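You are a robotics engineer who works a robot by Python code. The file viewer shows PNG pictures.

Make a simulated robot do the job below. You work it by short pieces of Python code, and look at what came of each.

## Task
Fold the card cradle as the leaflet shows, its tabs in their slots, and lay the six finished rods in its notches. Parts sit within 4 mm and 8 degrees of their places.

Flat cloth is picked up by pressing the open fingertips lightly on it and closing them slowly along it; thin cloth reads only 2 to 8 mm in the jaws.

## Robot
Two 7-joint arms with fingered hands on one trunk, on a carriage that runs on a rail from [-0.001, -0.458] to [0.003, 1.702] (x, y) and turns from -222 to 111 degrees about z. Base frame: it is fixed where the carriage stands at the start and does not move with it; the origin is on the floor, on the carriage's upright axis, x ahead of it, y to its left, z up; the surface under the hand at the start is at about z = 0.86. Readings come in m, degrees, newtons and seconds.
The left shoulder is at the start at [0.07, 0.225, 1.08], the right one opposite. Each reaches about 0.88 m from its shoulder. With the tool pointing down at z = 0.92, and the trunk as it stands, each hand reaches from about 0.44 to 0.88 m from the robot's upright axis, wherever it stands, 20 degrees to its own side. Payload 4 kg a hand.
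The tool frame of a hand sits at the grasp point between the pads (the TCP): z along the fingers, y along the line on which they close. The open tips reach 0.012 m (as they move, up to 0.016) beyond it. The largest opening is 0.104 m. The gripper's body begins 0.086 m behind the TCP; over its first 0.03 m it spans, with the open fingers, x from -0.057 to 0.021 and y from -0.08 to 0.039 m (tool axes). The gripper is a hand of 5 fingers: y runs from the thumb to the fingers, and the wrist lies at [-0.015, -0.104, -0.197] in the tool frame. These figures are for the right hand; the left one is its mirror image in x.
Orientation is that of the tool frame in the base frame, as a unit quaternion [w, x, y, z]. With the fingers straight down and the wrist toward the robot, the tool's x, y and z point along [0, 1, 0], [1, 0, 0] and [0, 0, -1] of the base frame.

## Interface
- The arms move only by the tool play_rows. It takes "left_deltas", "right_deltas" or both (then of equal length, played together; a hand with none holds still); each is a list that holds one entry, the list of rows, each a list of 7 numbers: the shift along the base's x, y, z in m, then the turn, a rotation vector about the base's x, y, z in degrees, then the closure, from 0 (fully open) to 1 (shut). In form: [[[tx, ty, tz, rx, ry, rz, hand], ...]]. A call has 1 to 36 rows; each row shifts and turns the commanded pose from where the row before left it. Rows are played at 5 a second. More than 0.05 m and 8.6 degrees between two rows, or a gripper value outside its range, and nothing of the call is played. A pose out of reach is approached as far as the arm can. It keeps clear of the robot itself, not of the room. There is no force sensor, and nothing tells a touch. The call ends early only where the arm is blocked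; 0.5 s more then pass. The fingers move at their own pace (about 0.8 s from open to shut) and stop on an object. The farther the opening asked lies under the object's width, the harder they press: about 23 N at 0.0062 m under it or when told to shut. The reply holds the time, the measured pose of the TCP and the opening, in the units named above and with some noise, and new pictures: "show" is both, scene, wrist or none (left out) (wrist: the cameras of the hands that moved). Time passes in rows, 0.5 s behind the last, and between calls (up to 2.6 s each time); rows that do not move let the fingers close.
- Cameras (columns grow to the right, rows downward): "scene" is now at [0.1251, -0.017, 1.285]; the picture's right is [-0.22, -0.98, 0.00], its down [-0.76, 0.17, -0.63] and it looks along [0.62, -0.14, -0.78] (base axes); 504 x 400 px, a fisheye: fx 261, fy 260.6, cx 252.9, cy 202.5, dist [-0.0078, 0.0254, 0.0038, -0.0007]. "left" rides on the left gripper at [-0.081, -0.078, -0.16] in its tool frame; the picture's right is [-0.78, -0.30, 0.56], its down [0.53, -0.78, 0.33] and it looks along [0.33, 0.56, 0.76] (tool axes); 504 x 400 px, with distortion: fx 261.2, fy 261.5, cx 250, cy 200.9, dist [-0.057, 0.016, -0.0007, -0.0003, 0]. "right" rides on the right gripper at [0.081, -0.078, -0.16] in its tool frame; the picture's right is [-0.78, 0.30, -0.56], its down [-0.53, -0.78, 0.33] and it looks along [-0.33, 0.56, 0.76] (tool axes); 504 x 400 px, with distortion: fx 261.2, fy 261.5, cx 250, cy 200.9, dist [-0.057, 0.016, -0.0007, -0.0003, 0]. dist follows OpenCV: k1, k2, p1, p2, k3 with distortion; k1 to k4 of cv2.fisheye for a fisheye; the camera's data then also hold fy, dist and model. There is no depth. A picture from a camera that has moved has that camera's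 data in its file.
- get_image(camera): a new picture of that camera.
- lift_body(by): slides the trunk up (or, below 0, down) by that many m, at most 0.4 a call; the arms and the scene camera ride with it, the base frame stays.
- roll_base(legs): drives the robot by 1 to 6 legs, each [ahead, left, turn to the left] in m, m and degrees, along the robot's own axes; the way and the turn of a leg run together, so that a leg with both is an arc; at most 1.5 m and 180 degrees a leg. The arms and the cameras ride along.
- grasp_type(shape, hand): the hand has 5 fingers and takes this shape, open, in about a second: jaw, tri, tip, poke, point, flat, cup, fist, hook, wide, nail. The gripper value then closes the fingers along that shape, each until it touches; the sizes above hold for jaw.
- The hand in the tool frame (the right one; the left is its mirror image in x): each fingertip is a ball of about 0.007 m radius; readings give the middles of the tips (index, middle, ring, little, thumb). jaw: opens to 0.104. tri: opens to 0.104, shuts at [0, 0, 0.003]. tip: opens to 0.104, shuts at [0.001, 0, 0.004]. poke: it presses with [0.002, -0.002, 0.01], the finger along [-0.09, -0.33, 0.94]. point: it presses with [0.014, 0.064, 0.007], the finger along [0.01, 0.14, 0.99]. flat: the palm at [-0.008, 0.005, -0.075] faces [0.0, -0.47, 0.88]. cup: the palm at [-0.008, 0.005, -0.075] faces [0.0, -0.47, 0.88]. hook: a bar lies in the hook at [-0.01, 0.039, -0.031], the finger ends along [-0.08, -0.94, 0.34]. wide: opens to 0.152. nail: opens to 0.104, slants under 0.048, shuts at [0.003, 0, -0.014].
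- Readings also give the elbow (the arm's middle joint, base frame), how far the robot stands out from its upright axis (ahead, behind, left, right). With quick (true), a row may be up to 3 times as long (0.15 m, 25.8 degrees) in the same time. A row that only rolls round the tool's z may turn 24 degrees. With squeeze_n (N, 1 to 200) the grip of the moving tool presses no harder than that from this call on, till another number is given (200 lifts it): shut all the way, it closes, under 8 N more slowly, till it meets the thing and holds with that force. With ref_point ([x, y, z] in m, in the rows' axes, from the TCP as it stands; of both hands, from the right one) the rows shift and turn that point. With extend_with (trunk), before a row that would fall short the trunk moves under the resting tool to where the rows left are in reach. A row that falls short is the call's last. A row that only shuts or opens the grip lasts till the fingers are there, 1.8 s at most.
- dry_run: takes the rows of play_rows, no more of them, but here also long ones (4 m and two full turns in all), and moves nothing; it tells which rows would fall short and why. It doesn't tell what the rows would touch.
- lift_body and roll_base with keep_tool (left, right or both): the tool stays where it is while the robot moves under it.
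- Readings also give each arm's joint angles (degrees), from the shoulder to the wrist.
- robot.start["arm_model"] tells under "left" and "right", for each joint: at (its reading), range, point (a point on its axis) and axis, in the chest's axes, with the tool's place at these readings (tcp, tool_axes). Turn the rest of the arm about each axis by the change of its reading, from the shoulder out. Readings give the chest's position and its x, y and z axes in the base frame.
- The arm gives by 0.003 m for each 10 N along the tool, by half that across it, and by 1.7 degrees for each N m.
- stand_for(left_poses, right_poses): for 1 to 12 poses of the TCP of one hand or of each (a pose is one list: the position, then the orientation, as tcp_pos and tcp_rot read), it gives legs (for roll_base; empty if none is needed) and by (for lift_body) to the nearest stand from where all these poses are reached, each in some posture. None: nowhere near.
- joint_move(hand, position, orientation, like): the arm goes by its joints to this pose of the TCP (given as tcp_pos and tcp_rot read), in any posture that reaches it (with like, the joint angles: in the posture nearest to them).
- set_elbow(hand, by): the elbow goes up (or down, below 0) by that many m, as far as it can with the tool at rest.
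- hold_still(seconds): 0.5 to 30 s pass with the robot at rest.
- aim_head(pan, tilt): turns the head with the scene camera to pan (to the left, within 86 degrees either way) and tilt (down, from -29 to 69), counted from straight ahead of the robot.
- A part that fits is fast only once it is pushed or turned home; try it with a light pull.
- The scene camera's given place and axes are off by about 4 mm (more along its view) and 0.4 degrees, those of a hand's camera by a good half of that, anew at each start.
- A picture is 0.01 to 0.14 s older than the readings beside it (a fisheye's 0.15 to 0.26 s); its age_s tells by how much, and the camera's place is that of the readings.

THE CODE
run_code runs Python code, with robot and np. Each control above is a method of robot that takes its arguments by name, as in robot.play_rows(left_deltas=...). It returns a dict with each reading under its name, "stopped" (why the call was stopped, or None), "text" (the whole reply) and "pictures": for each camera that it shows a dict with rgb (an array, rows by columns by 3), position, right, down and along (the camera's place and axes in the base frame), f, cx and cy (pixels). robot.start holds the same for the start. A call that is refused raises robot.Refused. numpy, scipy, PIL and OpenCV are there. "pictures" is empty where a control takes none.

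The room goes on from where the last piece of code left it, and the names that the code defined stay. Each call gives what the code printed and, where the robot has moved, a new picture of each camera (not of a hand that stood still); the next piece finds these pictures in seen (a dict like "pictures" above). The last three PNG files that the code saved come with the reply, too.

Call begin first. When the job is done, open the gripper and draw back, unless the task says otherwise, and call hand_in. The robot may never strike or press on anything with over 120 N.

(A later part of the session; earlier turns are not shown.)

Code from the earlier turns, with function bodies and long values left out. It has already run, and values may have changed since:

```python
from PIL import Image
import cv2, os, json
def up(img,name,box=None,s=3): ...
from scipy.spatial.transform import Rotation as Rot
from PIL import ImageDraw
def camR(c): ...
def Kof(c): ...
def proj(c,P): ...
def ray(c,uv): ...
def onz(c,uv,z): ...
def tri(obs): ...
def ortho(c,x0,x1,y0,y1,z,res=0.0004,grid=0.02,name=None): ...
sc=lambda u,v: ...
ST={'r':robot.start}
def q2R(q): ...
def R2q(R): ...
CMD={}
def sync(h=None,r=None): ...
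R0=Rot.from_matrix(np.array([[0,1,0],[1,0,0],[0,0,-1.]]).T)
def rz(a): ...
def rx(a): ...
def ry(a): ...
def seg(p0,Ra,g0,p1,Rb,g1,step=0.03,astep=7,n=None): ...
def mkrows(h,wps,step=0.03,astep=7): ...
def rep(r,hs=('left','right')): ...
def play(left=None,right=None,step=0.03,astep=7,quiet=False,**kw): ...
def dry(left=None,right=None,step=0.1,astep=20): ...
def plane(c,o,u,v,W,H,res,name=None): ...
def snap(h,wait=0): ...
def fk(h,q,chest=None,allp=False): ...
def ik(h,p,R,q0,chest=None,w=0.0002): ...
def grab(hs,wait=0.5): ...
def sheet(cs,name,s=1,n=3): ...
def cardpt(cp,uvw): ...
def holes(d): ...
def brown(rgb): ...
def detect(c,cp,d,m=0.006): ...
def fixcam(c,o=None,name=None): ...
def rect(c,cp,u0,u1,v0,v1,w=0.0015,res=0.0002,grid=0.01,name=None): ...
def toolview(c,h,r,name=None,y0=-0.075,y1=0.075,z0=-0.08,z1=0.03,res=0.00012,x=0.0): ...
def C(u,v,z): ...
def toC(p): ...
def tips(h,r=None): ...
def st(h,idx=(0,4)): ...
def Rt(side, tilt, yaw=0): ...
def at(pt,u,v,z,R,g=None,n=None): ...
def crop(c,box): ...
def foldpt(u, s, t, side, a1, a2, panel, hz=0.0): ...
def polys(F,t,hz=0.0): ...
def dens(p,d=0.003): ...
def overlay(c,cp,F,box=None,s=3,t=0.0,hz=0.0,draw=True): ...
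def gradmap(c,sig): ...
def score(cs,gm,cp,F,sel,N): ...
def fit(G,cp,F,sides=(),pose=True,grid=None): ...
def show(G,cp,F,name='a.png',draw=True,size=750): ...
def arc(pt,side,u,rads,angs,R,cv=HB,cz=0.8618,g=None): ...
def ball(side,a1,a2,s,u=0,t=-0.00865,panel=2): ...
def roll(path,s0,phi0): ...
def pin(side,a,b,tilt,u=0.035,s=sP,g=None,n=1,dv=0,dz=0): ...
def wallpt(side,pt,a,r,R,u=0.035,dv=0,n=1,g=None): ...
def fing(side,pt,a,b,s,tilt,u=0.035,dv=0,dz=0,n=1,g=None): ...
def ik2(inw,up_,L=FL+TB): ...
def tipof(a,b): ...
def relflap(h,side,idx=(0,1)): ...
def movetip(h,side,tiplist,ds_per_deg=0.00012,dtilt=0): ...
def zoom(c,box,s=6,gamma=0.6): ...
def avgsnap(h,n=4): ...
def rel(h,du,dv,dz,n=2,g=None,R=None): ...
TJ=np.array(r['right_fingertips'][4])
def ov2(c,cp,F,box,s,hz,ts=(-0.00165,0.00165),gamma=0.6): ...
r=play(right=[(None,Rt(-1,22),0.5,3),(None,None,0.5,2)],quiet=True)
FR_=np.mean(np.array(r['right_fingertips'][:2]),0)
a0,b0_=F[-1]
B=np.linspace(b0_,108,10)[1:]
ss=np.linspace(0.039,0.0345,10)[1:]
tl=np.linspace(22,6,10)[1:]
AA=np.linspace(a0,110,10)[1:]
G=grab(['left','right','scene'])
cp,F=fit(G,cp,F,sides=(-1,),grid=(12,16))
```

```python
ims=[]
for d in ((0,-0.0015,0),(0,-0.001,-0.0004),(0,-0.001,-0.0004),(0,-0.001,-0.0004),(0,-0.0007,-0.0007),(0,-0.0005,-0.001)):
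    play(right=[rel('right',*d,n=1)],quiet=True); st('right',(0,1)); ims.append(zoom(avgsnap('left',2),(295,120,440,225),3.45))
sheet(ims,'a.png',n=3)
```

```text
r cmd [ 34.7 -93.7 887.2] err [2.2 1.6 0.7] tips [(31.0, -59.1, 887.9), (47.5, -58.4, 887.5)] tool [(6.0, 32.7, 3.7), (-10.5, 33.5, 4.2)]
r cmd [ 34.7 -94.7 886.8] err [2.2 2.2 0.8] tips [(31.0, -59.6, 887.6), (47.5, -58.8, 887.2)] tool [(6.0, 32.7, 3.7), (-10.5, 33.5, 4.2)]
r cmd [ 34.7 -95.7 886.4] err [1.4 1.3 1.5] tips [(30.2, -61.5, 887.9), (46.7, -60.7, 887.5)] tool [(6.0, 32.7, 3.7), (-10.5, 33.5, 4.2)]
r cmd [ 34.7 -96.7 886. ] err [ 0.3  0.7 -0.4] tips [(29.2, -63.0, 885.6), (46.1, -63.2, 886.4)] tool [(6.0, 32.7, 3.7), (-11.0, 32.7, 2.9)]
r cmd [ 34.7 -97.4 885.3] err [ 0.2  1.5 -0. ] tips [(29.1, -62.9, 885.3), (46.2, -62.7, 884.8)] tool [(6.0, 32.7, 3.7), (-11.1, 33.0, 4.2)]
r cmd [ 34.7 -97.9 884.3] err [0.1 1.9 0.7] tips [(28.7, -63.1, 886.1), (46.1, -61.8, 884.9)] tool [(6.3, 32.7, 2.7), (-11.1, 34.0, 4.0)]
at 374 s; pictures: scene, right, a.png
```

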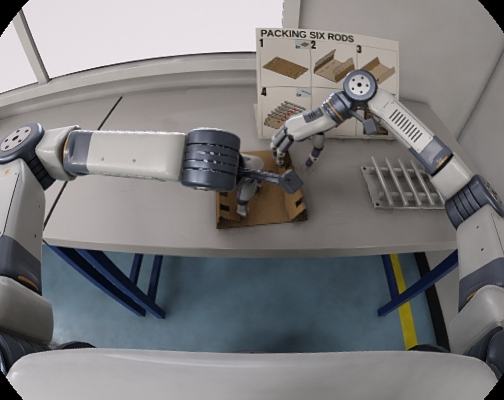

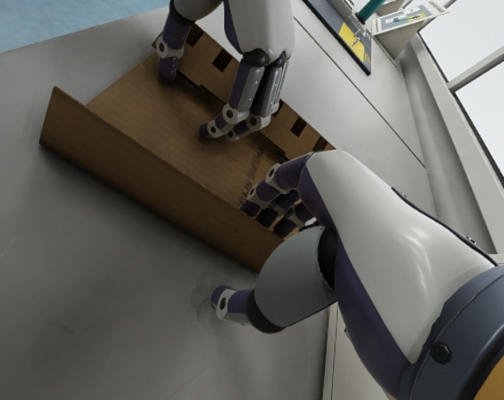

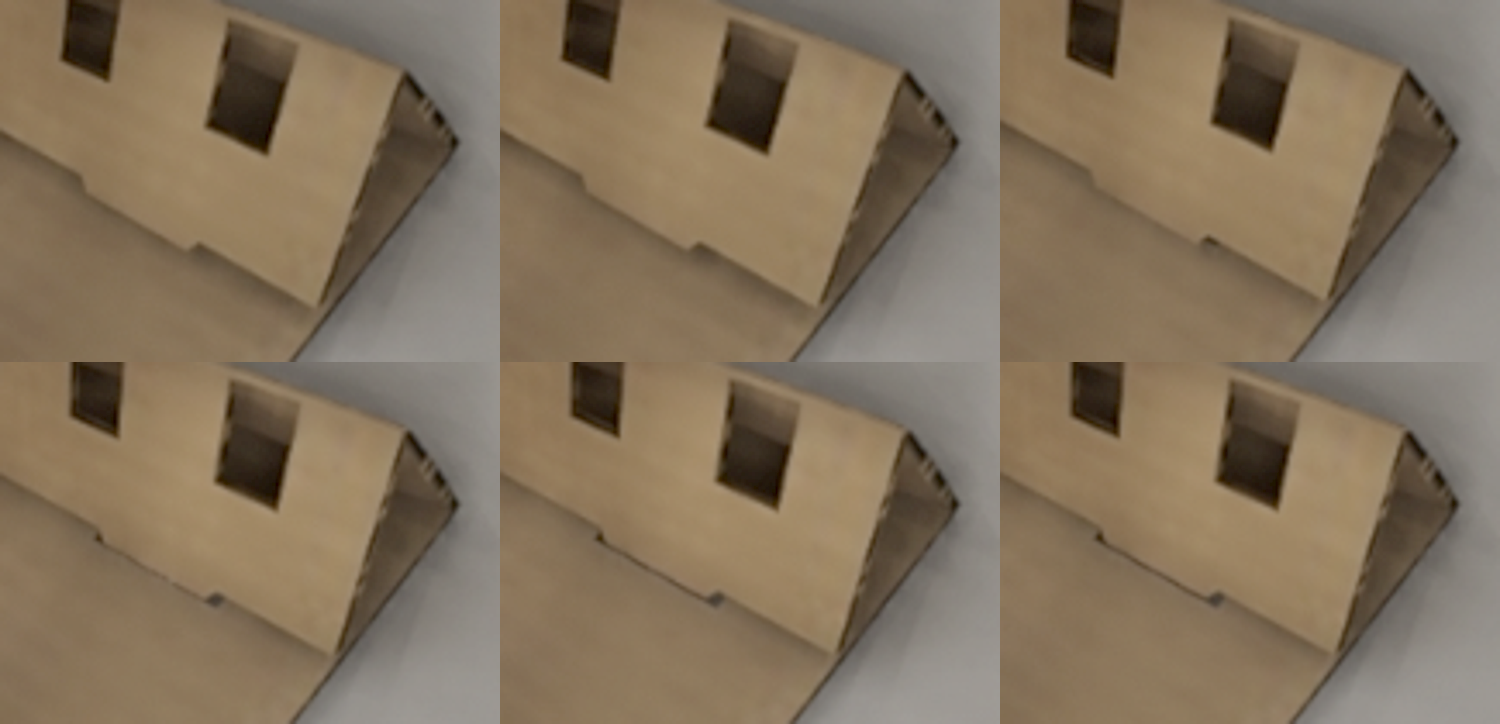

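```python
ims=[]
for d in ((0,-0.001,-0.0005),(0,-0.0005,-0.001),(0,0,-0.001),(0,0,-0.001),(0,0,-0.001),(0,0,-0.001)):
    play(right=[rel('right',*d,n=1)],quiet=True); st('right',(0,1)); ims.append(zoom(avgsnap('left',2),(295,120,440,225),3.45))
sheet(ims,'a.png',n=3)
```

```text
r cmd [ 34.7 -98.9 883.8] err [0.6 1.6 0.3] tips [(30.4, -63.2, 884.0), (46.5, -63.1, 883.9)] tool [(5.0, 33.9, 3.9), (-11.1, 34.0, 4.0)]
r cmd [ 34.7 -99.4 882.8] err [0.2 2.4 1.4] tips [(30.1, -62.8, 884.2), (47.3, -62.1, 884.2)] tool [(5.0, 33.9, 3.9), (-12.2, 34.7, 4.0)]
r cmd [ 34.7 -99.4 881.8] err [1.  2.7 3.3] tips [(29.9, -63.4, 884.9), (46.4, -63.5, 885.3)] tool [(5.8, 33.0, 4.1), (-10.7, 33.0, 3.6)]
r cmd [ 34.7 -99.4 880.8] err [0.3 1.9 2.9] tips [(29.2, -64.2, 883.5), (45.7, -64.3, 884.0)] tool [(5.8, 33.0, 4.1), (-10.7, 33.0, 3.6)]
r cmd [ 34.7 -99.4 879.8] err [0.2 2.  3.7] tips [(29.2, -64.1, 883.3), (45.7, -64.2, 883.8)] tool [(5.8, 33.0, 4.1), (-10.7, 33.0, 3.6)]
r cmd [ 34.7 -99.4 878.8] err [-1.5  3.2  5.8] tips [(27.5, -62.9, 884.5), (44.0, -63.0, 885.0)] tool [(5.8, 33.0, 4.1), (-10.7, 33.0, 3.6)]
at 377 s; pictures: scene, a.png
```

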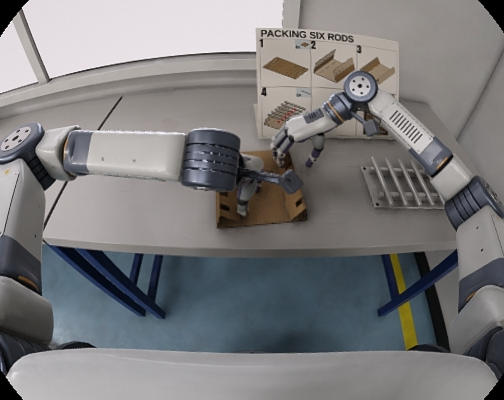

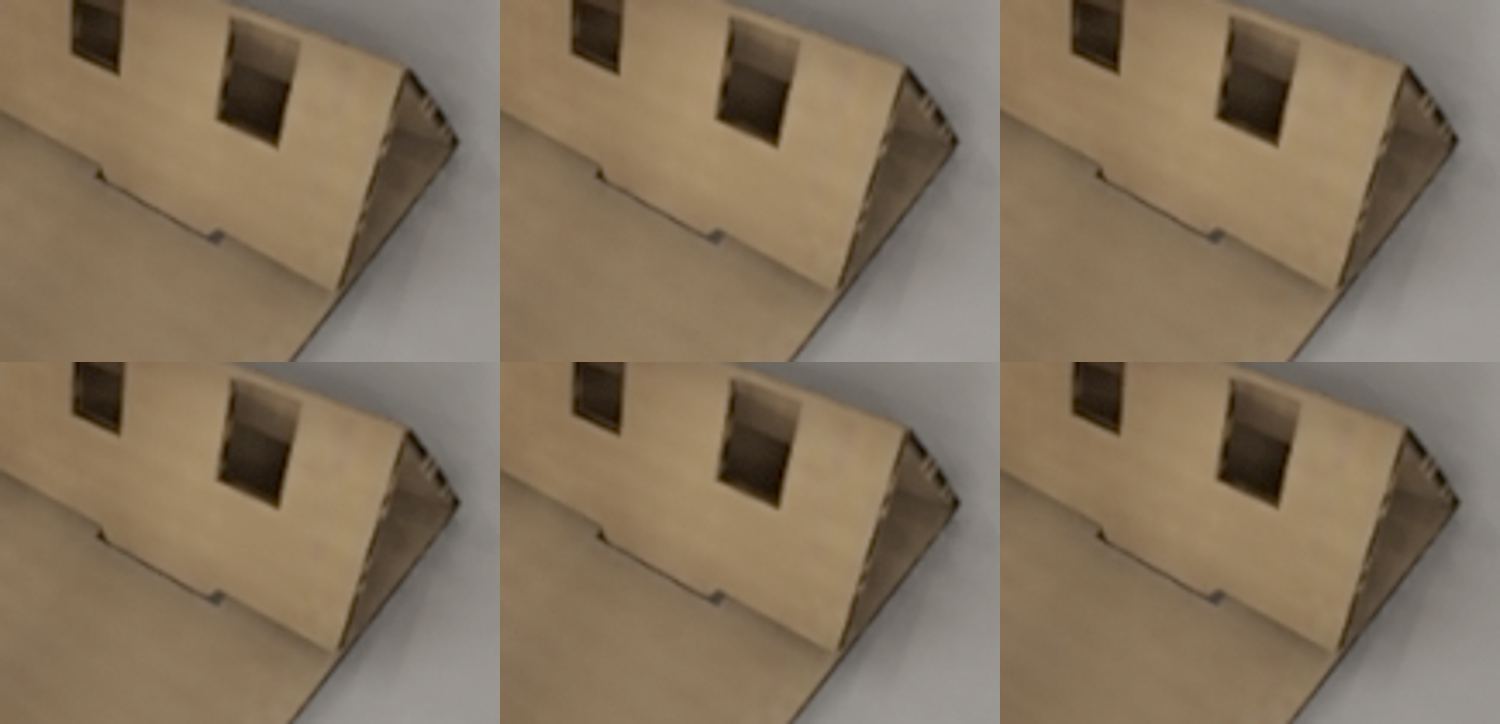

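```python
ims=[]
for d in ((0,0.002,0.003),(0,0.003,0.003),(0,0.004,0.004),(0,0.006,0.015)):
    play(right=[rel('right',*d)],quiet=True); st('right',(0,1)); ims.append(zoom(avgsnap('left',2),(295,120,440,225),3.45))
for i in range(2):
    ST['r']=robot.hold_still(seconds=8); ims.append(zoom(avgsnap('left',2),(295,120,440,225),3.45))
sheet(ims,'a.png',n=3)
G=grab(['left','right','scene']); F[-1]=[102,134]
cp,F=fit(G,cp,F,sides=(-1,),grid=(6,8)); print(tipof(*F[-1]))
```

```text
r cmd [ 34.7 -97.4 881.8] err [0.3 1.2 2.8] tips [(29.1, -62.9, 883.8), (45.9, -63.1, 884.8)] tool [(6.1, 32.9, 4.7), (-10.7, 33.0, 3.6)]
r cmd [ 34.7 -94.4 884.8] err [ 1.2  1.4 -0.9] tips [(30.1, -61.0, 882.8), (46.7, -60.9, 882.9)] tool [(5.9, 31.6, 4.6), (-10.7, 31.8, 4.4)]
r cmd [ 34.7 -90.4 888.8] err [ 0.7  0.9 -0.3] tips [(29.8, -57.6, 888.0), (47.2, -56.2, 889.0)] tool [(5.8, 31.6, 3.9), (-11.5, 33.2, 3.0)]
r cmd [ 34.7 -84.4 903.8] err [ 0.2  1.1 -1.6] tips [(29.8, -50.0, 901.5), (46.7, -50.0, 902.7)] tool [(5.4, 32.9, 4.2), (-11.5, 33.2, 3.0)]
fit [0.5143 0.1257 6.9415 0.8618] {-1: [99.9, 139.2], 1: [102.5, 111.7]} 0.64
(np.float64(31.6), np.float64(0.6))
at 397 s; pictures: scene, right, a.png
```

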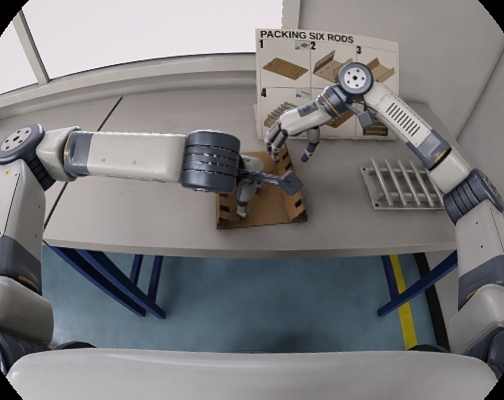

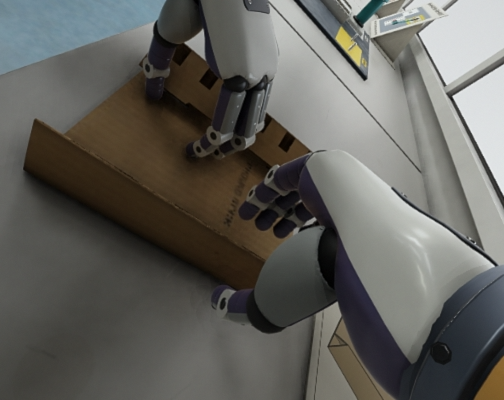

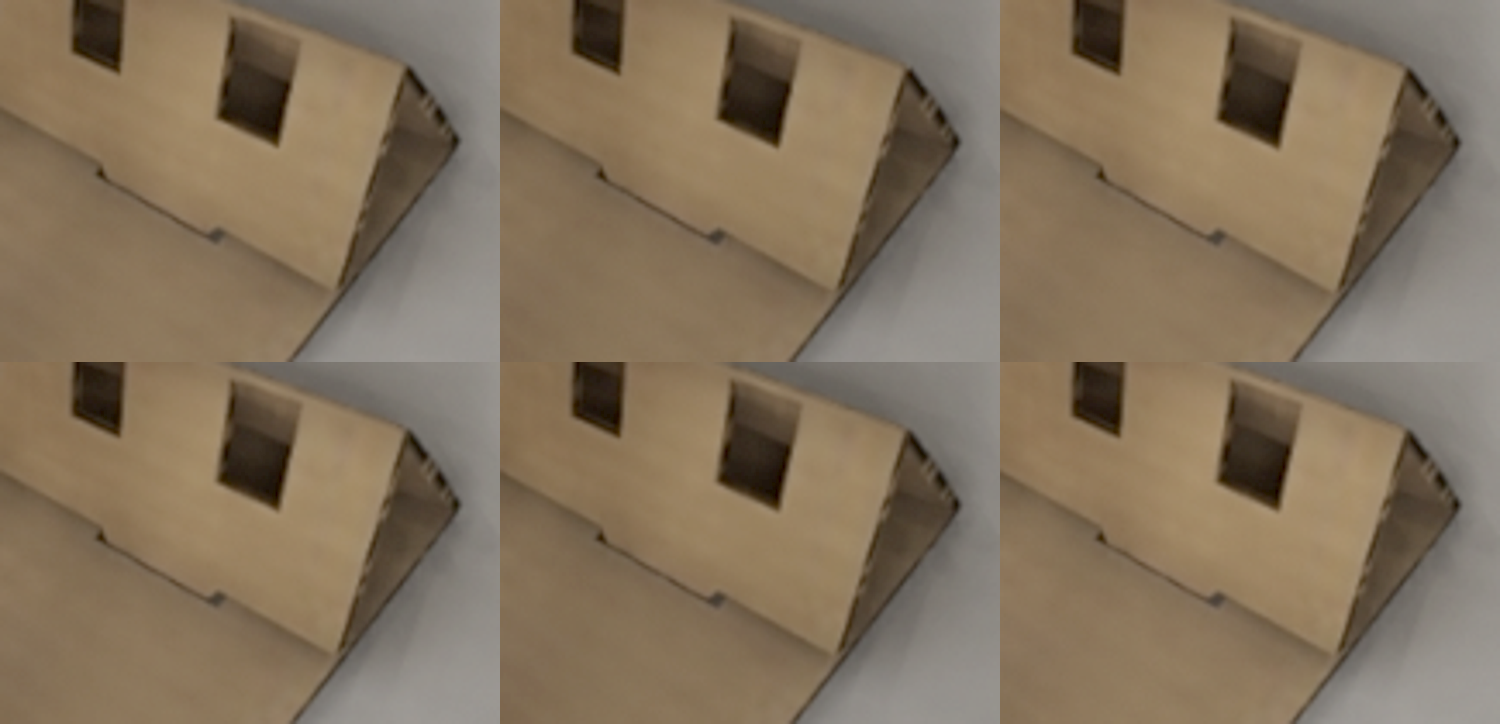

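```python
def camT(h):
    m=1 if h=='right' else -1
    pos=np.array([m*0.081,-0.078,-0.16]); al=np.array([-m*0.33,0.56,0.76]); rt=np.array([-0.78,m*0.30,-m*0.56]); dn=np.array([-m*0.53,-0.78,0.33])
    return pos,np.array([rt,dn,al])
def body(h):
    m=1 if h=='right' else -1
    B=[(0.006,0.035,0.004,.01),(-0.03,0.035,0,.01),(-0.043,0.04,-0.012,.01),(0,-0.035,0.003,.01),(0.01,0.055,-0.04,.012),(-0.045,0.055,-0.045,.012),(0,-0.055,-0.04,.018),(-0.015,0,-0.10,.045),(-0.015,-0.05,-0.13,.045),(-0.015,-0.075,-0.16,.05),(-0.015,-0.104,-0.197,.065),(0.085,-0.085,-0.17,.03)]
    B=np.array(B);B[:,0]*=m;return B
def tableclear(p,r):
    dx=max(0,0.347-p[0]); dz=max(0,p[2]-0.861,0.80-p[2]); return np.hypot(dx,dz)-r
def searchview(h,campos,target,n=3000,seed=0):
    rng=np.random.default_rng(seed); pos,M=camT(h); B=body(h); out=[]
    q0=ST['r'][h+'_joint angles']; Rc=CMD[h]['R']
    for R in Rot.random(n*10,random_state=seed):
        d=M@R.inv().apply(target-campos)
        if d[2]<=0: continue
        px=250+261*d[0]/d[2]; py=201+261*d[1]/d[2]
        if h=='left': px=500-px
        if not(70<px<430 and 70<py<330 and(px<190 or py<110)): continue
        p=campos-R.apply(pos); W=R.apply(B[:,:3])+p
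        cl=min(tableclear(w,r) for w,r in zip(W,B[:,3]))
        cc=min(np.linalg.norm(np.maximum(0,np.abs(toC(w)-[0,0,0.88])-[0.11,0.092,0.03]))-r for w,r in zip(W,B[:,3]))
        if cl<0.012 or cc<0.02: continue
        out.append(((R*Rc.inv()).magnitude(),p,R,cl,cc,px,py))
    out.sort(key=lambda x:x[0]); res=[]
    for m,p,R,cl,cc,px,py in out[:60]:
        q,e1,e2=ik(h,p,R,q0)
        if e1<1 and e2<1:
            pts=fk(h,q,allp=True)[2]; fa=min(tableclear(pts[3]+(pts[5]-pts[3])*t,0.06) for t in np.linspace(0,1,8))
            if fa>0.02: res.append((p,R,q)); print(len(res)-1,round(np.degrees(m)),p,q,'clr',round(cl,3),round(cc,3),round(fa,3),'px',round(px),round(py),'wrist',pts[5].round(2),'elb',pts[3].round(2))
        if len(res)>7: break
    return res
sync('right')
res=searchview('right',C(-0.205,-0.058,0.905),C(-0.11,-0.064,0.872))
```

```text
0 81 [0.5098 0.0284 0.9391] [  5.8  12.4 -22.9 141.1  -2.9 -55.4 -36.6] clr 0.029 0.021 0.055 px 93 226 wrist [ 0.3  -0.02  0.98] elb [ 0.12 -0.16  0.75]
1 81 [0.5093 0.0257 0.9405] [  5.3  11.7 -22.6 141.4  -3.9 -55.2 -37. ] clr 0.029 0.023 0.057 px 91 222 wrist [ 0.3  -0.02  0.98] elb [ 0.12 -0.15  0.75]
2 82 [0.5088 0.0261 0.9433] [  2.6   7.2 -19.4 141.4  -0.5 -52.5 -42.7] clr 0.029 0.023 0.057 px 84 229 wrist [ 0.29 -0.03  0.98] elb [ 0.1  -0.13  0.74]
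3 83 [0.5083 0.0256 0.9455] [ 40.1  38.1 -59.6 141.3 -14.8 -78.   -6.7] clr 0.029 0.026 0.033 px 103 174 wrist [0.29 0.   1.  ] elb [ 0.26 -0.29  0.88]
4 86 [0.5098 0.0167 0.9311] [ -6.7  -9.   -5.6 139.2  22.4 -42.6 -54.6] clr 0.029 0.02 0.041 px 96 271 wrist [ 0.3  -0.05  0.95] elb [ 0.05 -0.04  0.75]
5 86 [0.5056 0.0253 0.9567] [ 40.5  38.1 -61.  142.  -18.6 -78.2  -7.1] clr 0.029 0.037 0.032 px 85 166 wrist [0.29 0.01 1.  ] elb [ 0.26 -0.29  0.88]
6 87 [0.5057 0.001  0.939 ] [ -4.8  -6.  -11.8 142.    1.9 -47.1 -50.8] clr 0.029 0.034 0.059 px 78 214 wrist [ 0.29 -0.03  0.97] elb [ 0.06 -0.05  0.74]
7 88 [ 0.5057 -0.0015  0.9353] [ -6.6 -10.1  -8.5 141.8   7.8 -45.5 -53.9] clr 0.029 0.034 0.058 px 79 223 wrist [ 0.29 -0.04  0.96] elb [ 0.05 -0.03  0.75]
at 397 s; pictures: none, as the robot has not moved
```

```python
play(right=[rel('right',0,0.0,0.03,n=2),rel('right',0.02,-0.06,0.06,n=3)],quiet=True)
play(left=[rel('left',0,-0.001,0.012,n=3),rel('left',0,-0.025,0.02,n=4),rel('left',0,-0.025,0.06,n=3),rel('left',0,0.0,0.10,n=2)],quiet=True)
G=grab(['left','right','scene']); F[1]=[102,100]; F[-1]=[101,136]
cp,F=fit(G,cp,F,sides=(1,-1),grid=(9,12)); show(G,cp,F); sync()
res=searchview('left',C(-0.205,-0.058,0.905),C(-0.11,-0.064,0.872))
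```

```text
fit [0.5143 0.1253 6.1165 0.8618] {-1: [100.1, 134.2], 1: [102.3, 108.7]} 0.806
0 75 [0.4917 0.1219 0.9477] [ 112.2   -7.5 -121.3  119.9   34.7 -110.8   66.3] clr 0.03 0.021 0.096 px 118 109 wrist [0.28 0.07 1.  ] elb [0.38 0.3  1.21]
1 79 [0.4972 0.0961 0.9608] [ 113.6   -7.9 -123.2  121.5   25.5 -108.    66.7] clr 0.029 0.029 0.093 px 79 148 wrist [0.28 0.08 1.  ] elb [0.38 0.29 1.21]
2 82 [0.487  0.1158 0.9709] [ 117.2  -12.5 -123.9  120.    36.3 -113.    68.1] clr 0.029 0.039 0.098 px 79 94 wrist [0.27 0.07 1.  ] elb [0.37 0.27 1.23]
3 83 [0.4894 0.124  0.9529] [ 114.   -11.  -120.7  115.4   43.6 -110.6   55.7] clr 0.03 0.025 0.098 px 151 76 wrist [0.29 0.05 1.01] elb [0.38 0.28 1.21]
4 83 [0.5003 0.0874 0.958 ] [ 114.6   -9.2 -122.3  119.    29.5 -104.1   58.9] clr 0.03 0.033 0.097 px 98 141 wrist [0.28 0.07 1.  ] elb [0.38 0.29 1.22]
5 86 [0.5002 0.0855 0.9595] [ 115.4  -10.7 -122.2  117.7   32.3 -103.6   55.2] clr 0.03 0.034 0.098 px 105 131 wrist [0.28 0.06 1.  ] elb [0.37 0.28 1.22]
6 87 [0.5037 0.057  0.961 ] [ 114.3   -7.9 -122.9  120.    20.4  -98.    57.6] clr 0.029 0.034 0.094 px 71 187 wrist [0.28 0.08 1.  ] elb [0.38 0.29 1.22]
7 89 [0.5057 0.0456 0.955 ] [ 114.1   -7.9 -122.2  118.7   21.2  -93.8   53. ] clr 0.03 0.032 0.095 px 79 196 wrist [0.29 0.07 1.  ] elb [0.38 0.29 1.22]
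at 402 s; pictures: scene, right, left, a.png
```

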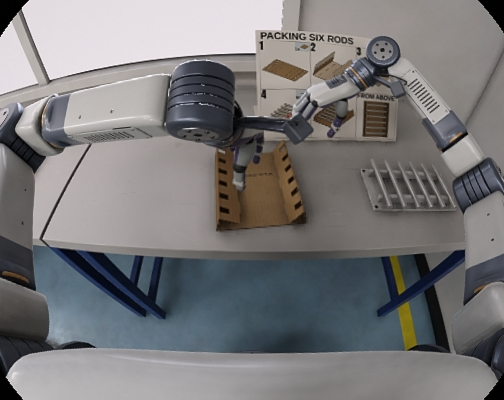

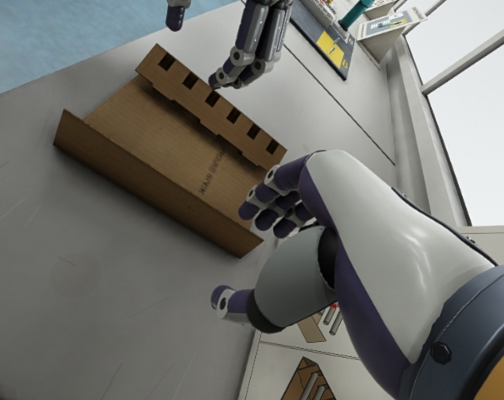

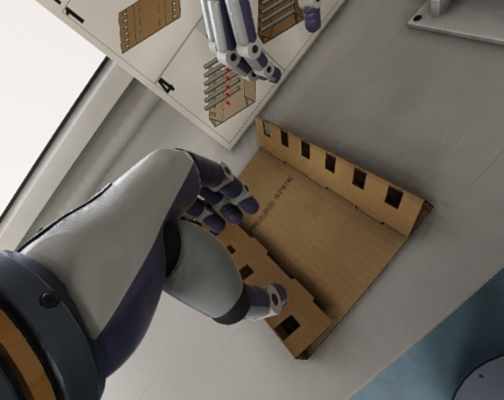

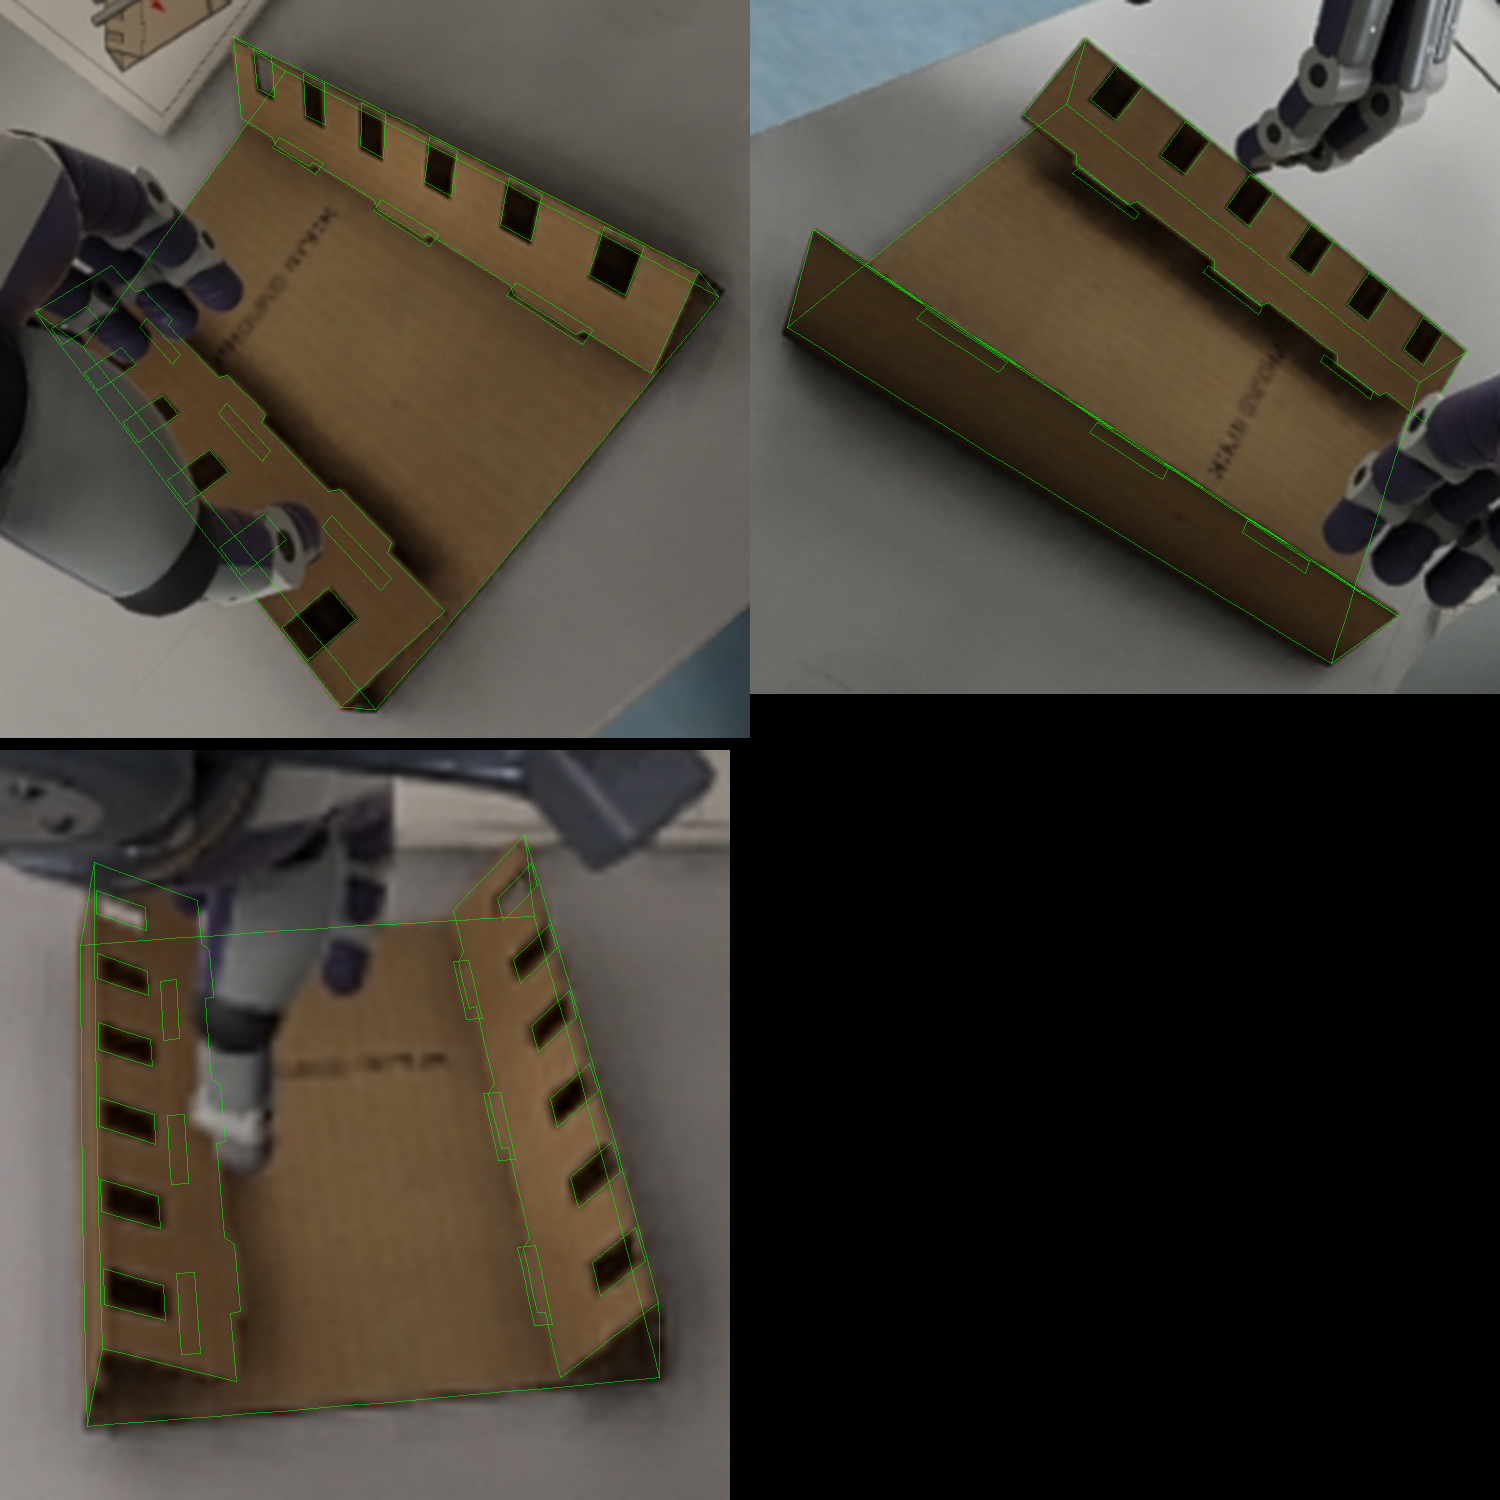

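```python
pv,Rv,qv=res[4]
play(right=[(C(0.05,-0.20,1.02),Rt(-1,6))],quiet=True)
w=[(pv+[0.01,0.02,0.07],Rv)]
print(dry(left=w+[(pv,)],step=0.05,astep=10)['text'])
play(left=w)
```

```text
every row is in reach
left fingertips at the last pose, as now bent (base frame): [[0.522, 0.058, 0.955], [0.524, 0.061, 0.971], [0.523, 0.062, 0.989], [0.516, 0.057, 1.005], [0.481, 0.117, 0.953]]
left p [0.5095 0.1054 1.0259] err_mm [-0.8 -2.  -2.1] rot [ 0.2 -0.1  0.2] w 0.057 J [120.2, 0.7, -113.6, 122.9, 31.9, -101.4, 48.7] elb [0.3675, 0.3406, 1.2465]
at 407 s; pictures: scene, right, left
```

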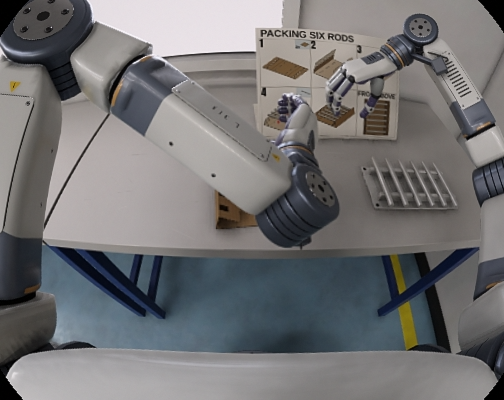

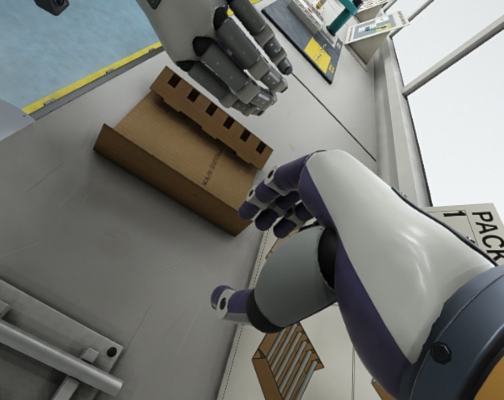

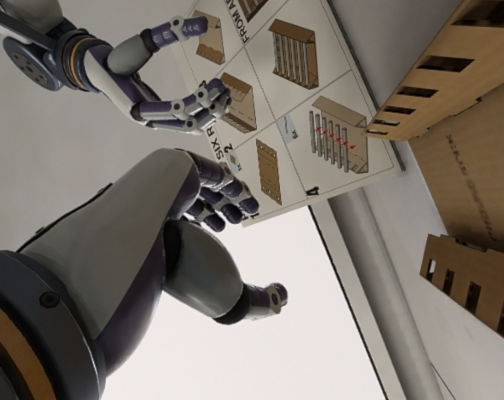

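```python
play(left=[(pv,None,None,5)])
def uview(c,side,u=-0.11,res=0.00006,v0=0.045,v1=0.10,z0=0.853,z1=0.912,gamma=0.6,grid=True):
    vs=np.arange(v0,v1,res)*side; vs=vs[::-1] if side>0 else vs
    Z,Vv=np.meshgrid(np.arange(z1,z0,-res),vs,indexing='ij')
    uv=proj(fixcam(c),cardpt(cp,np.stack([0*Z+u,Vv,Z-cp[3]],-1))).astype(np.float32)
    a=cv2.remap(c['rgb'],uv[...,0],uv[...,1],cv2.INTER_CUBIC); im=Image.fromarray((255*(a/255.)**gamma).astype(np.uint8)); d=ImageDraw.Draw(im,'RGBA')
    if grid:
        for z in np.arange(0.855,z1,0.005): d.line([(0,(z1-z)/res),(14,(z1-z)/res)],fill=(0,255,255,200)); d.text((16,(z1-z)/res-5),'%d'%round(z*1000),fill=(255,255,0,255))
        for v in np.arange(np.ceil(v0/.005)*.005,v1,0.005):
            x=((v1-v) if side>0 else (v-v0))/res; d.line([(x,0),(x,14)],fill=(0,255,255,200)); d.text((x,16),'%d'%round(v*1000),fill=(255,255,0,255))
    return im
ST['r']=robot.hold_still(seconds=0.5)
c=avgsnap('left',4); uview(c,-1).save('a.png')
```

```text
left p [0.4992 0.085  0.9576] err_mm [-1.1 -2.4 -0.4] rot [ 0.2 -0.2  0.2] w 0.057 J [103.6, -2.6, -113.4, 119.3, 18.9, -110.1, 44.2] elb [0.4006, 0.3222, 1.1506]
at 410 s; pictures: scene, left, a.png
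```

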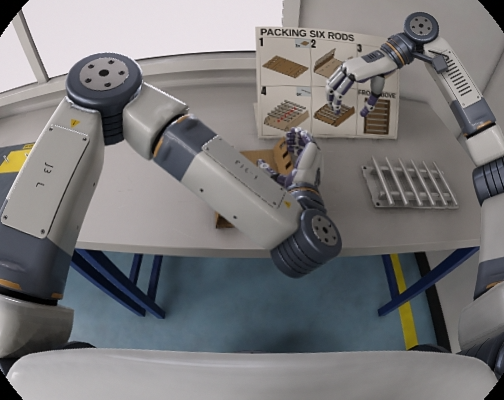

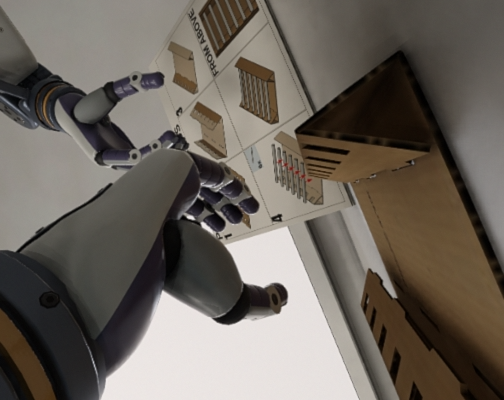

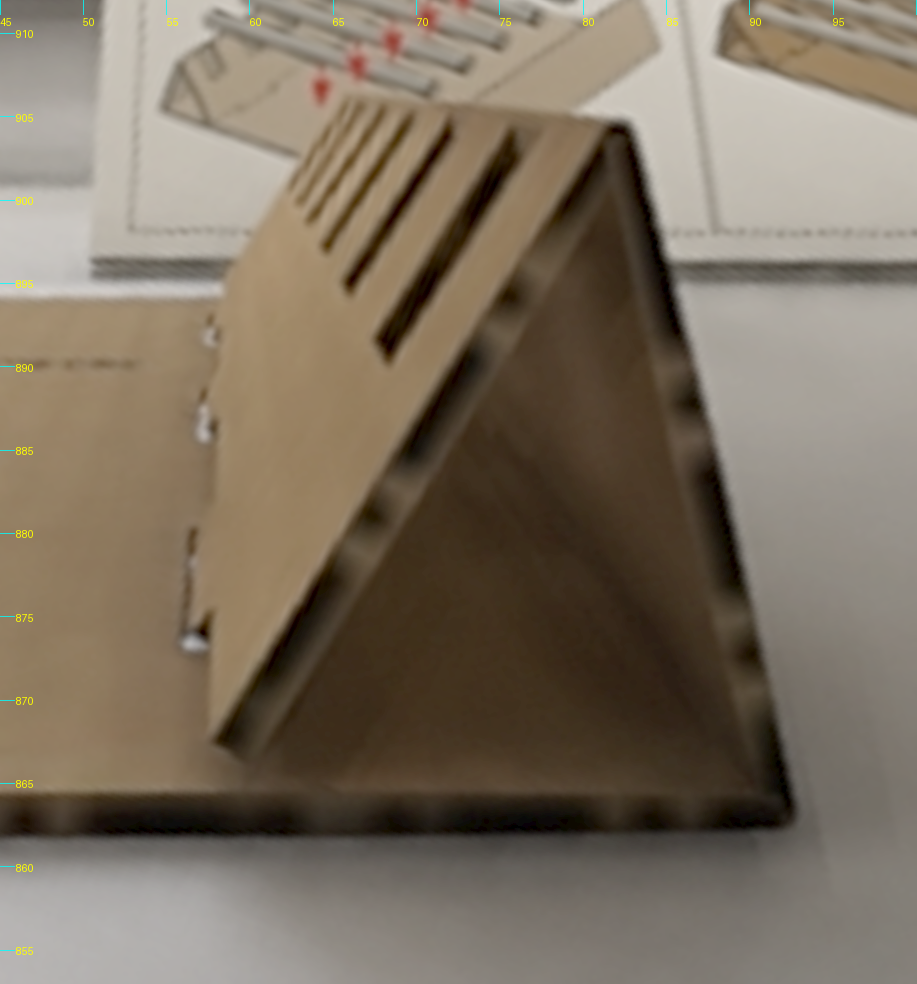

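```python
def xs(side=-1,h='left',n=3,**k): return uview(avgsnap(h,n),side,res=0.00011,**k)
sync('right'); RRm=Rt(-1,-4)
w=[(C(0.07,-0.14,0.97),RRm,0.62),(C(0.07,-0.076,0.93),),(C(0.07,-0.076,0.905),None,None,2)]
print(dry(right=w+[(C(0.07,-0.076,0.885),)])['text'])
play(right=w,quiet=True); st('right',(0,1,4))
play(right=[(C(0.07,-0.076,0.888),None,None,3)],quiet=True); st('right',(0,1,4))
xs().save('a.png')
```

```text
every row is in reach
right fingertips at the last pose, as now bent (base frame): [[0.585, 0.09, 0.881], [0.602, 0.092, 0.881], [0.618, 0.095, 0.885], [0.633, 0.099, 0.897], [0.598, 0.024, 0.887]]
r cmd [ 70. -76. 905.] err [2.9 1.4 2.5] tips [(67.4, -48.1, 901.3), (84.3, -48.7, 902.7), (72.9, -102.9, 905.5)] tool [(5.6, 26.9, 4.3), (-11.3, 26.2, 2.9), (0.0, -28.0, 4.0)]
r cmd [ 70. -76. 888.] err [2.6 2.1 2.5] tips [(67.1, -47.4, 884.2), (84.0, -48.0, 885.8), (72.6, -102.1, 888.5)] tool [(5.6, 26.9, 4.3), (-11.3, 26.2, 2.9), (0.0, -28.0, 4.0)]
at 413 s; pictures: scene, right, a.png
```

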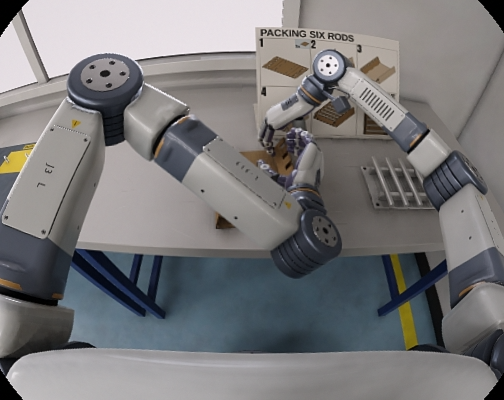

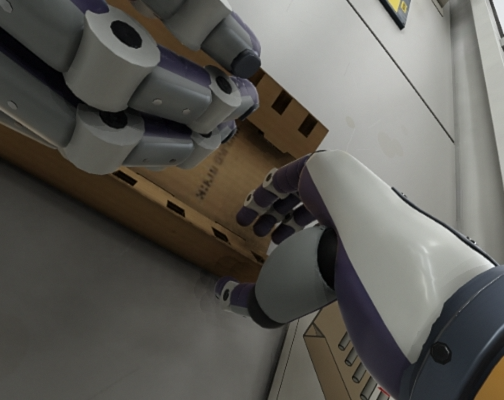

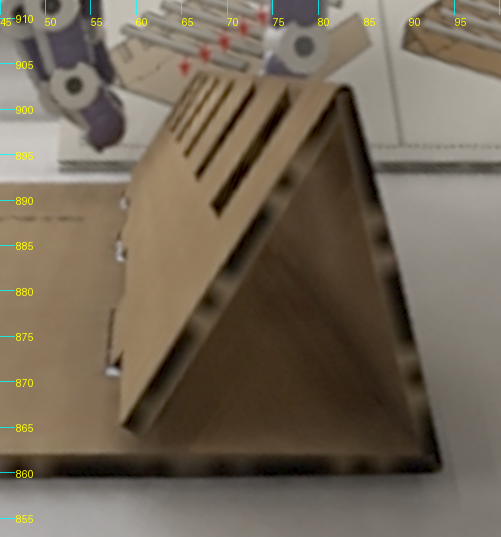

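```python
ims=[]
play(right=[rel('right',-0.002,-0.002,-0.004)],quiet=True); st('right',(0,1,4)); ims.append(xs())
r=play(right=[(None,None,0.72,1)],quiet=True); st('right',(0,1,4)); print(r['right_gripper_width']); ims.append(xs())
r=play(right=[(None,None,1.0,1),(None,None,1.0,3)],quiet=True,squeeze_n=4); st('right',(0,1,4)); print(r['right_gripper_width']); ims.append(xs())
sheet(ims,'a.png')
```

```text
r cmd [ 68. -78. 884.] err [2.  0.8 4.2] tips [(64.5, -50.7, 881.9), (81.4, -51.3, 883.5), (70.0, -105.5, 886.2)] tool [(5.6, 26.9, 4.3), (-11.3, 26.2, 2.9), (0.0, -28.0, 4.0)]
r cmd [ 68. -78. 884.] err [2.5 0.2 4.5] tips [(64.5, -57.3, 883.0), (81.2, -57.4, 883.0), (70.2, -100.1, 886.8)] tool [(6.1, 20.8, 4.0), (-10.6, 20.8, 4.1), (0.2, -22.1, 3.3)]
0.0276
r cmd [ 68. -78. 884.] err [ 1.7 -0.1  3.6] tips [(63.2, -65.5, 882.1), (80.9, -64.1, 882.5), (69.8, -97.2, 885.5)] tool [(6.6, 13.0, 4.5), (-11.1, 14.4, 4.1), (-0.1, -18.9, 3.5)]
0.015
at 417 s; pictures: scene, right, a.png
```

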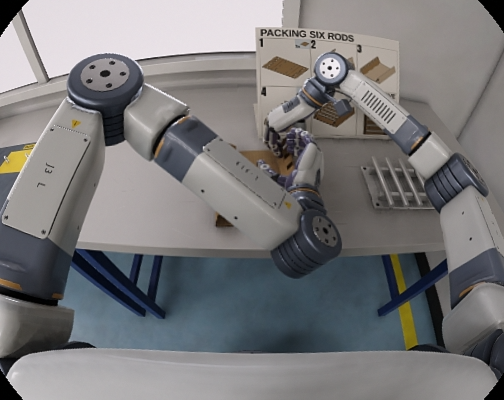

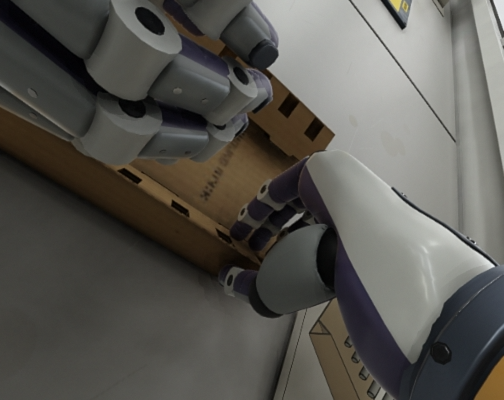

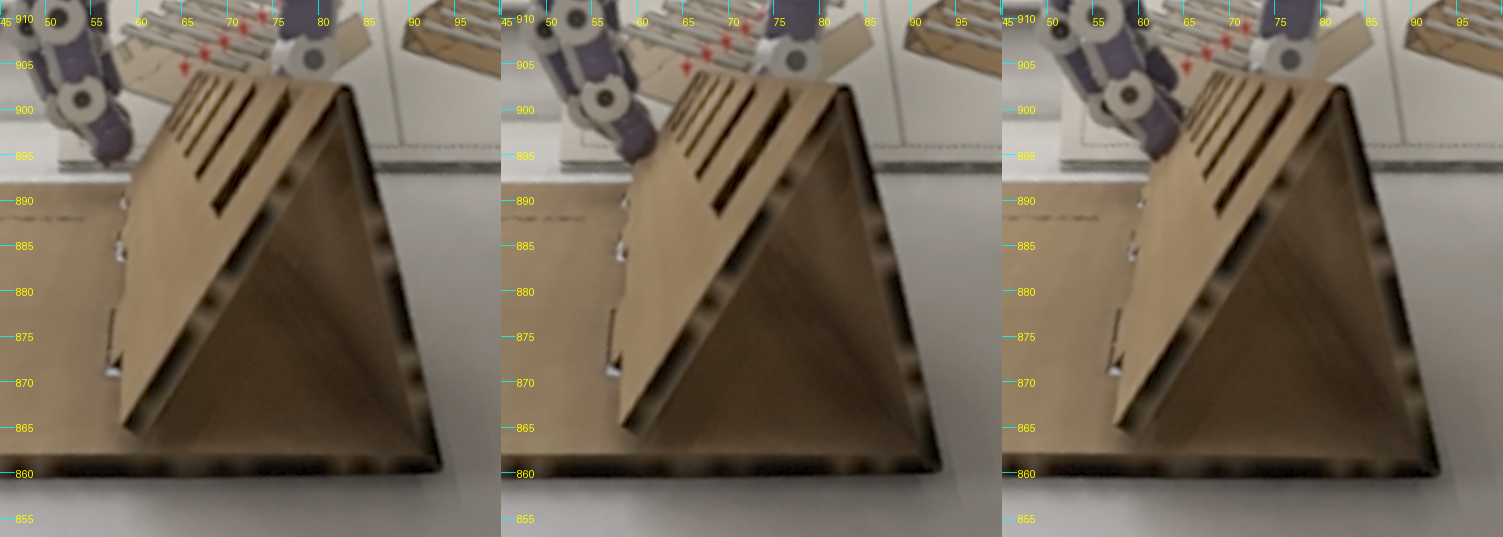

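```python
ims=[]
for f in (8,12,17):
    r=play(right=[(None,None,1.0,4)],quiet=True,squeeze_n=f); st('right',(0,1,4)); print(r['right_gripper_width']); ims.append(xs())
sheet(ims,'a.png')
```

```text
r cmd [ 68. -78. 884.] err [ 1.7 -0.1  3.7] tips [(63.2, -65.5, 882.3), (80.9, -64.0, 882.6), (69.6, -96.7, 885.5)] tool [(6.6, 13.0, 4.5), (-11.1, 14.4, 4.1), (0.1, -18.4, 3.5)]
0.0144
r cmd [ 68. -78. 884.] err [ 1.9 -0.1  3.8] tips [(63.8, -67.1, 882.9), (81.1, -64.1, 882.7), (69.8, -96.7, 885.6)] tool [(6.2, 11.4, 4.1), (-11.1, 14.4, 4.1), (0.1, -18.4, 3.5)]
0.0141
r cmd [ 68. -78. 884.] err [ 1.6 -0.1  4. ] tips [(63.5, -67.0, 883.1), (80.7, -64.0, 883.0), (69.7, -95.5, 885.9)] tool [(6.2, 11.4, 4.1), (-11.1, 14.4, 4.1), (0.0, -17.2, 3.2)]
0.0126
at 419 s; pictures: scene, a.png
```

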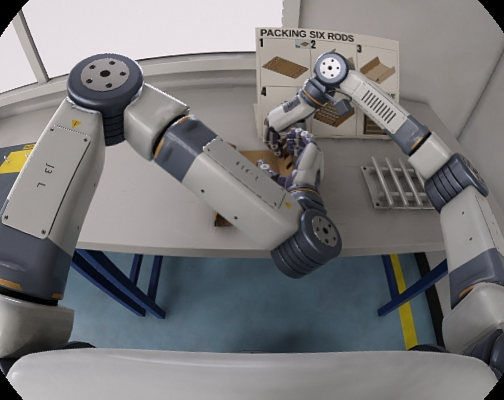

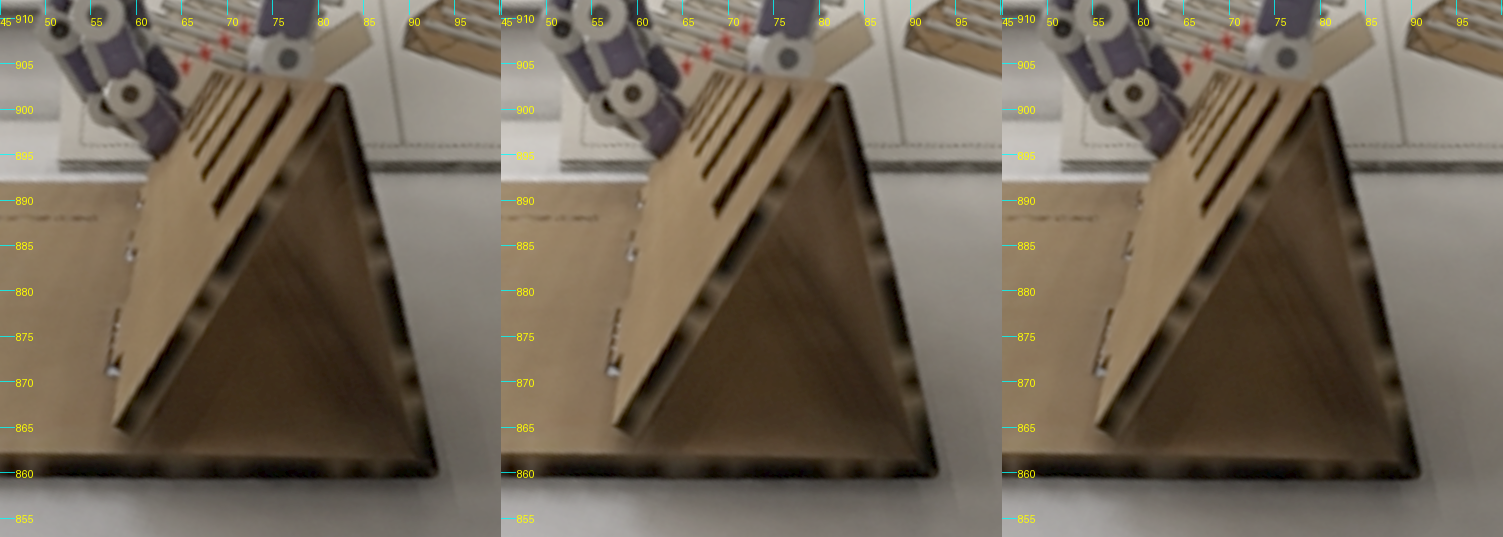

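```python
play(right=[(None,None,0.62,1),(None,None,0.62,2)],quiet=True,squeeze_n=200)
a=xs(); 
play(right=[rel('right',0,0,0.04,n=3),(C(0.06,-0.17,1.0),None,0.45)],quiet=True)
sheet([a,xs()],'a.png')
play(left=[(pv+[0.01,0.02,0.08],None,None,4)],quiet=True)
w=[(C(0.0,0.10,1.03),rz(cp[2]-45)*R0,0.3),(C(0.035,0.13,0.99),Rt(1,12))]
print(dry(left=w,step=0.05,astep=10)['text'])
play(left=w); r=play(left=[(None,None,0.3,2)],quiet=True); sync(); TJL=np.array(r['left_fingertips'][4])
G=grab(['left','right','scene']); cp,F=fit(G,cp,F,sides=(1,-1)); show(G,cp,F,'b.png')
```

```text
every row is in reach
left fingertips at the last pose, as now bent (base frame): [[0.532, 0.221, 0.993], [0.549, 0.222, 0.994], [0.566, 0.224, 0.998], [0.579, 0.226, 1.01], [0.53, 0.291, 0.98]]
left p [0.5339 0.2575 0.99  ] err_mm [-1.4 -0.8  0. ] rot [-0.2 -0.3  0. ] w 0.0719 J [76.7, 47.4, -57.7, 96.3, 112.6, -73.4, -37.4] elb [0.3078, 0.5956, 1.0362]
fit [0.5151 0.1229 3.8757 0.8618] {-1: [102.5, 137.1], 1: [102.0, 108.0]} 0.813
at 430 s; pictures: scene, right, left, a.png, b.png
```

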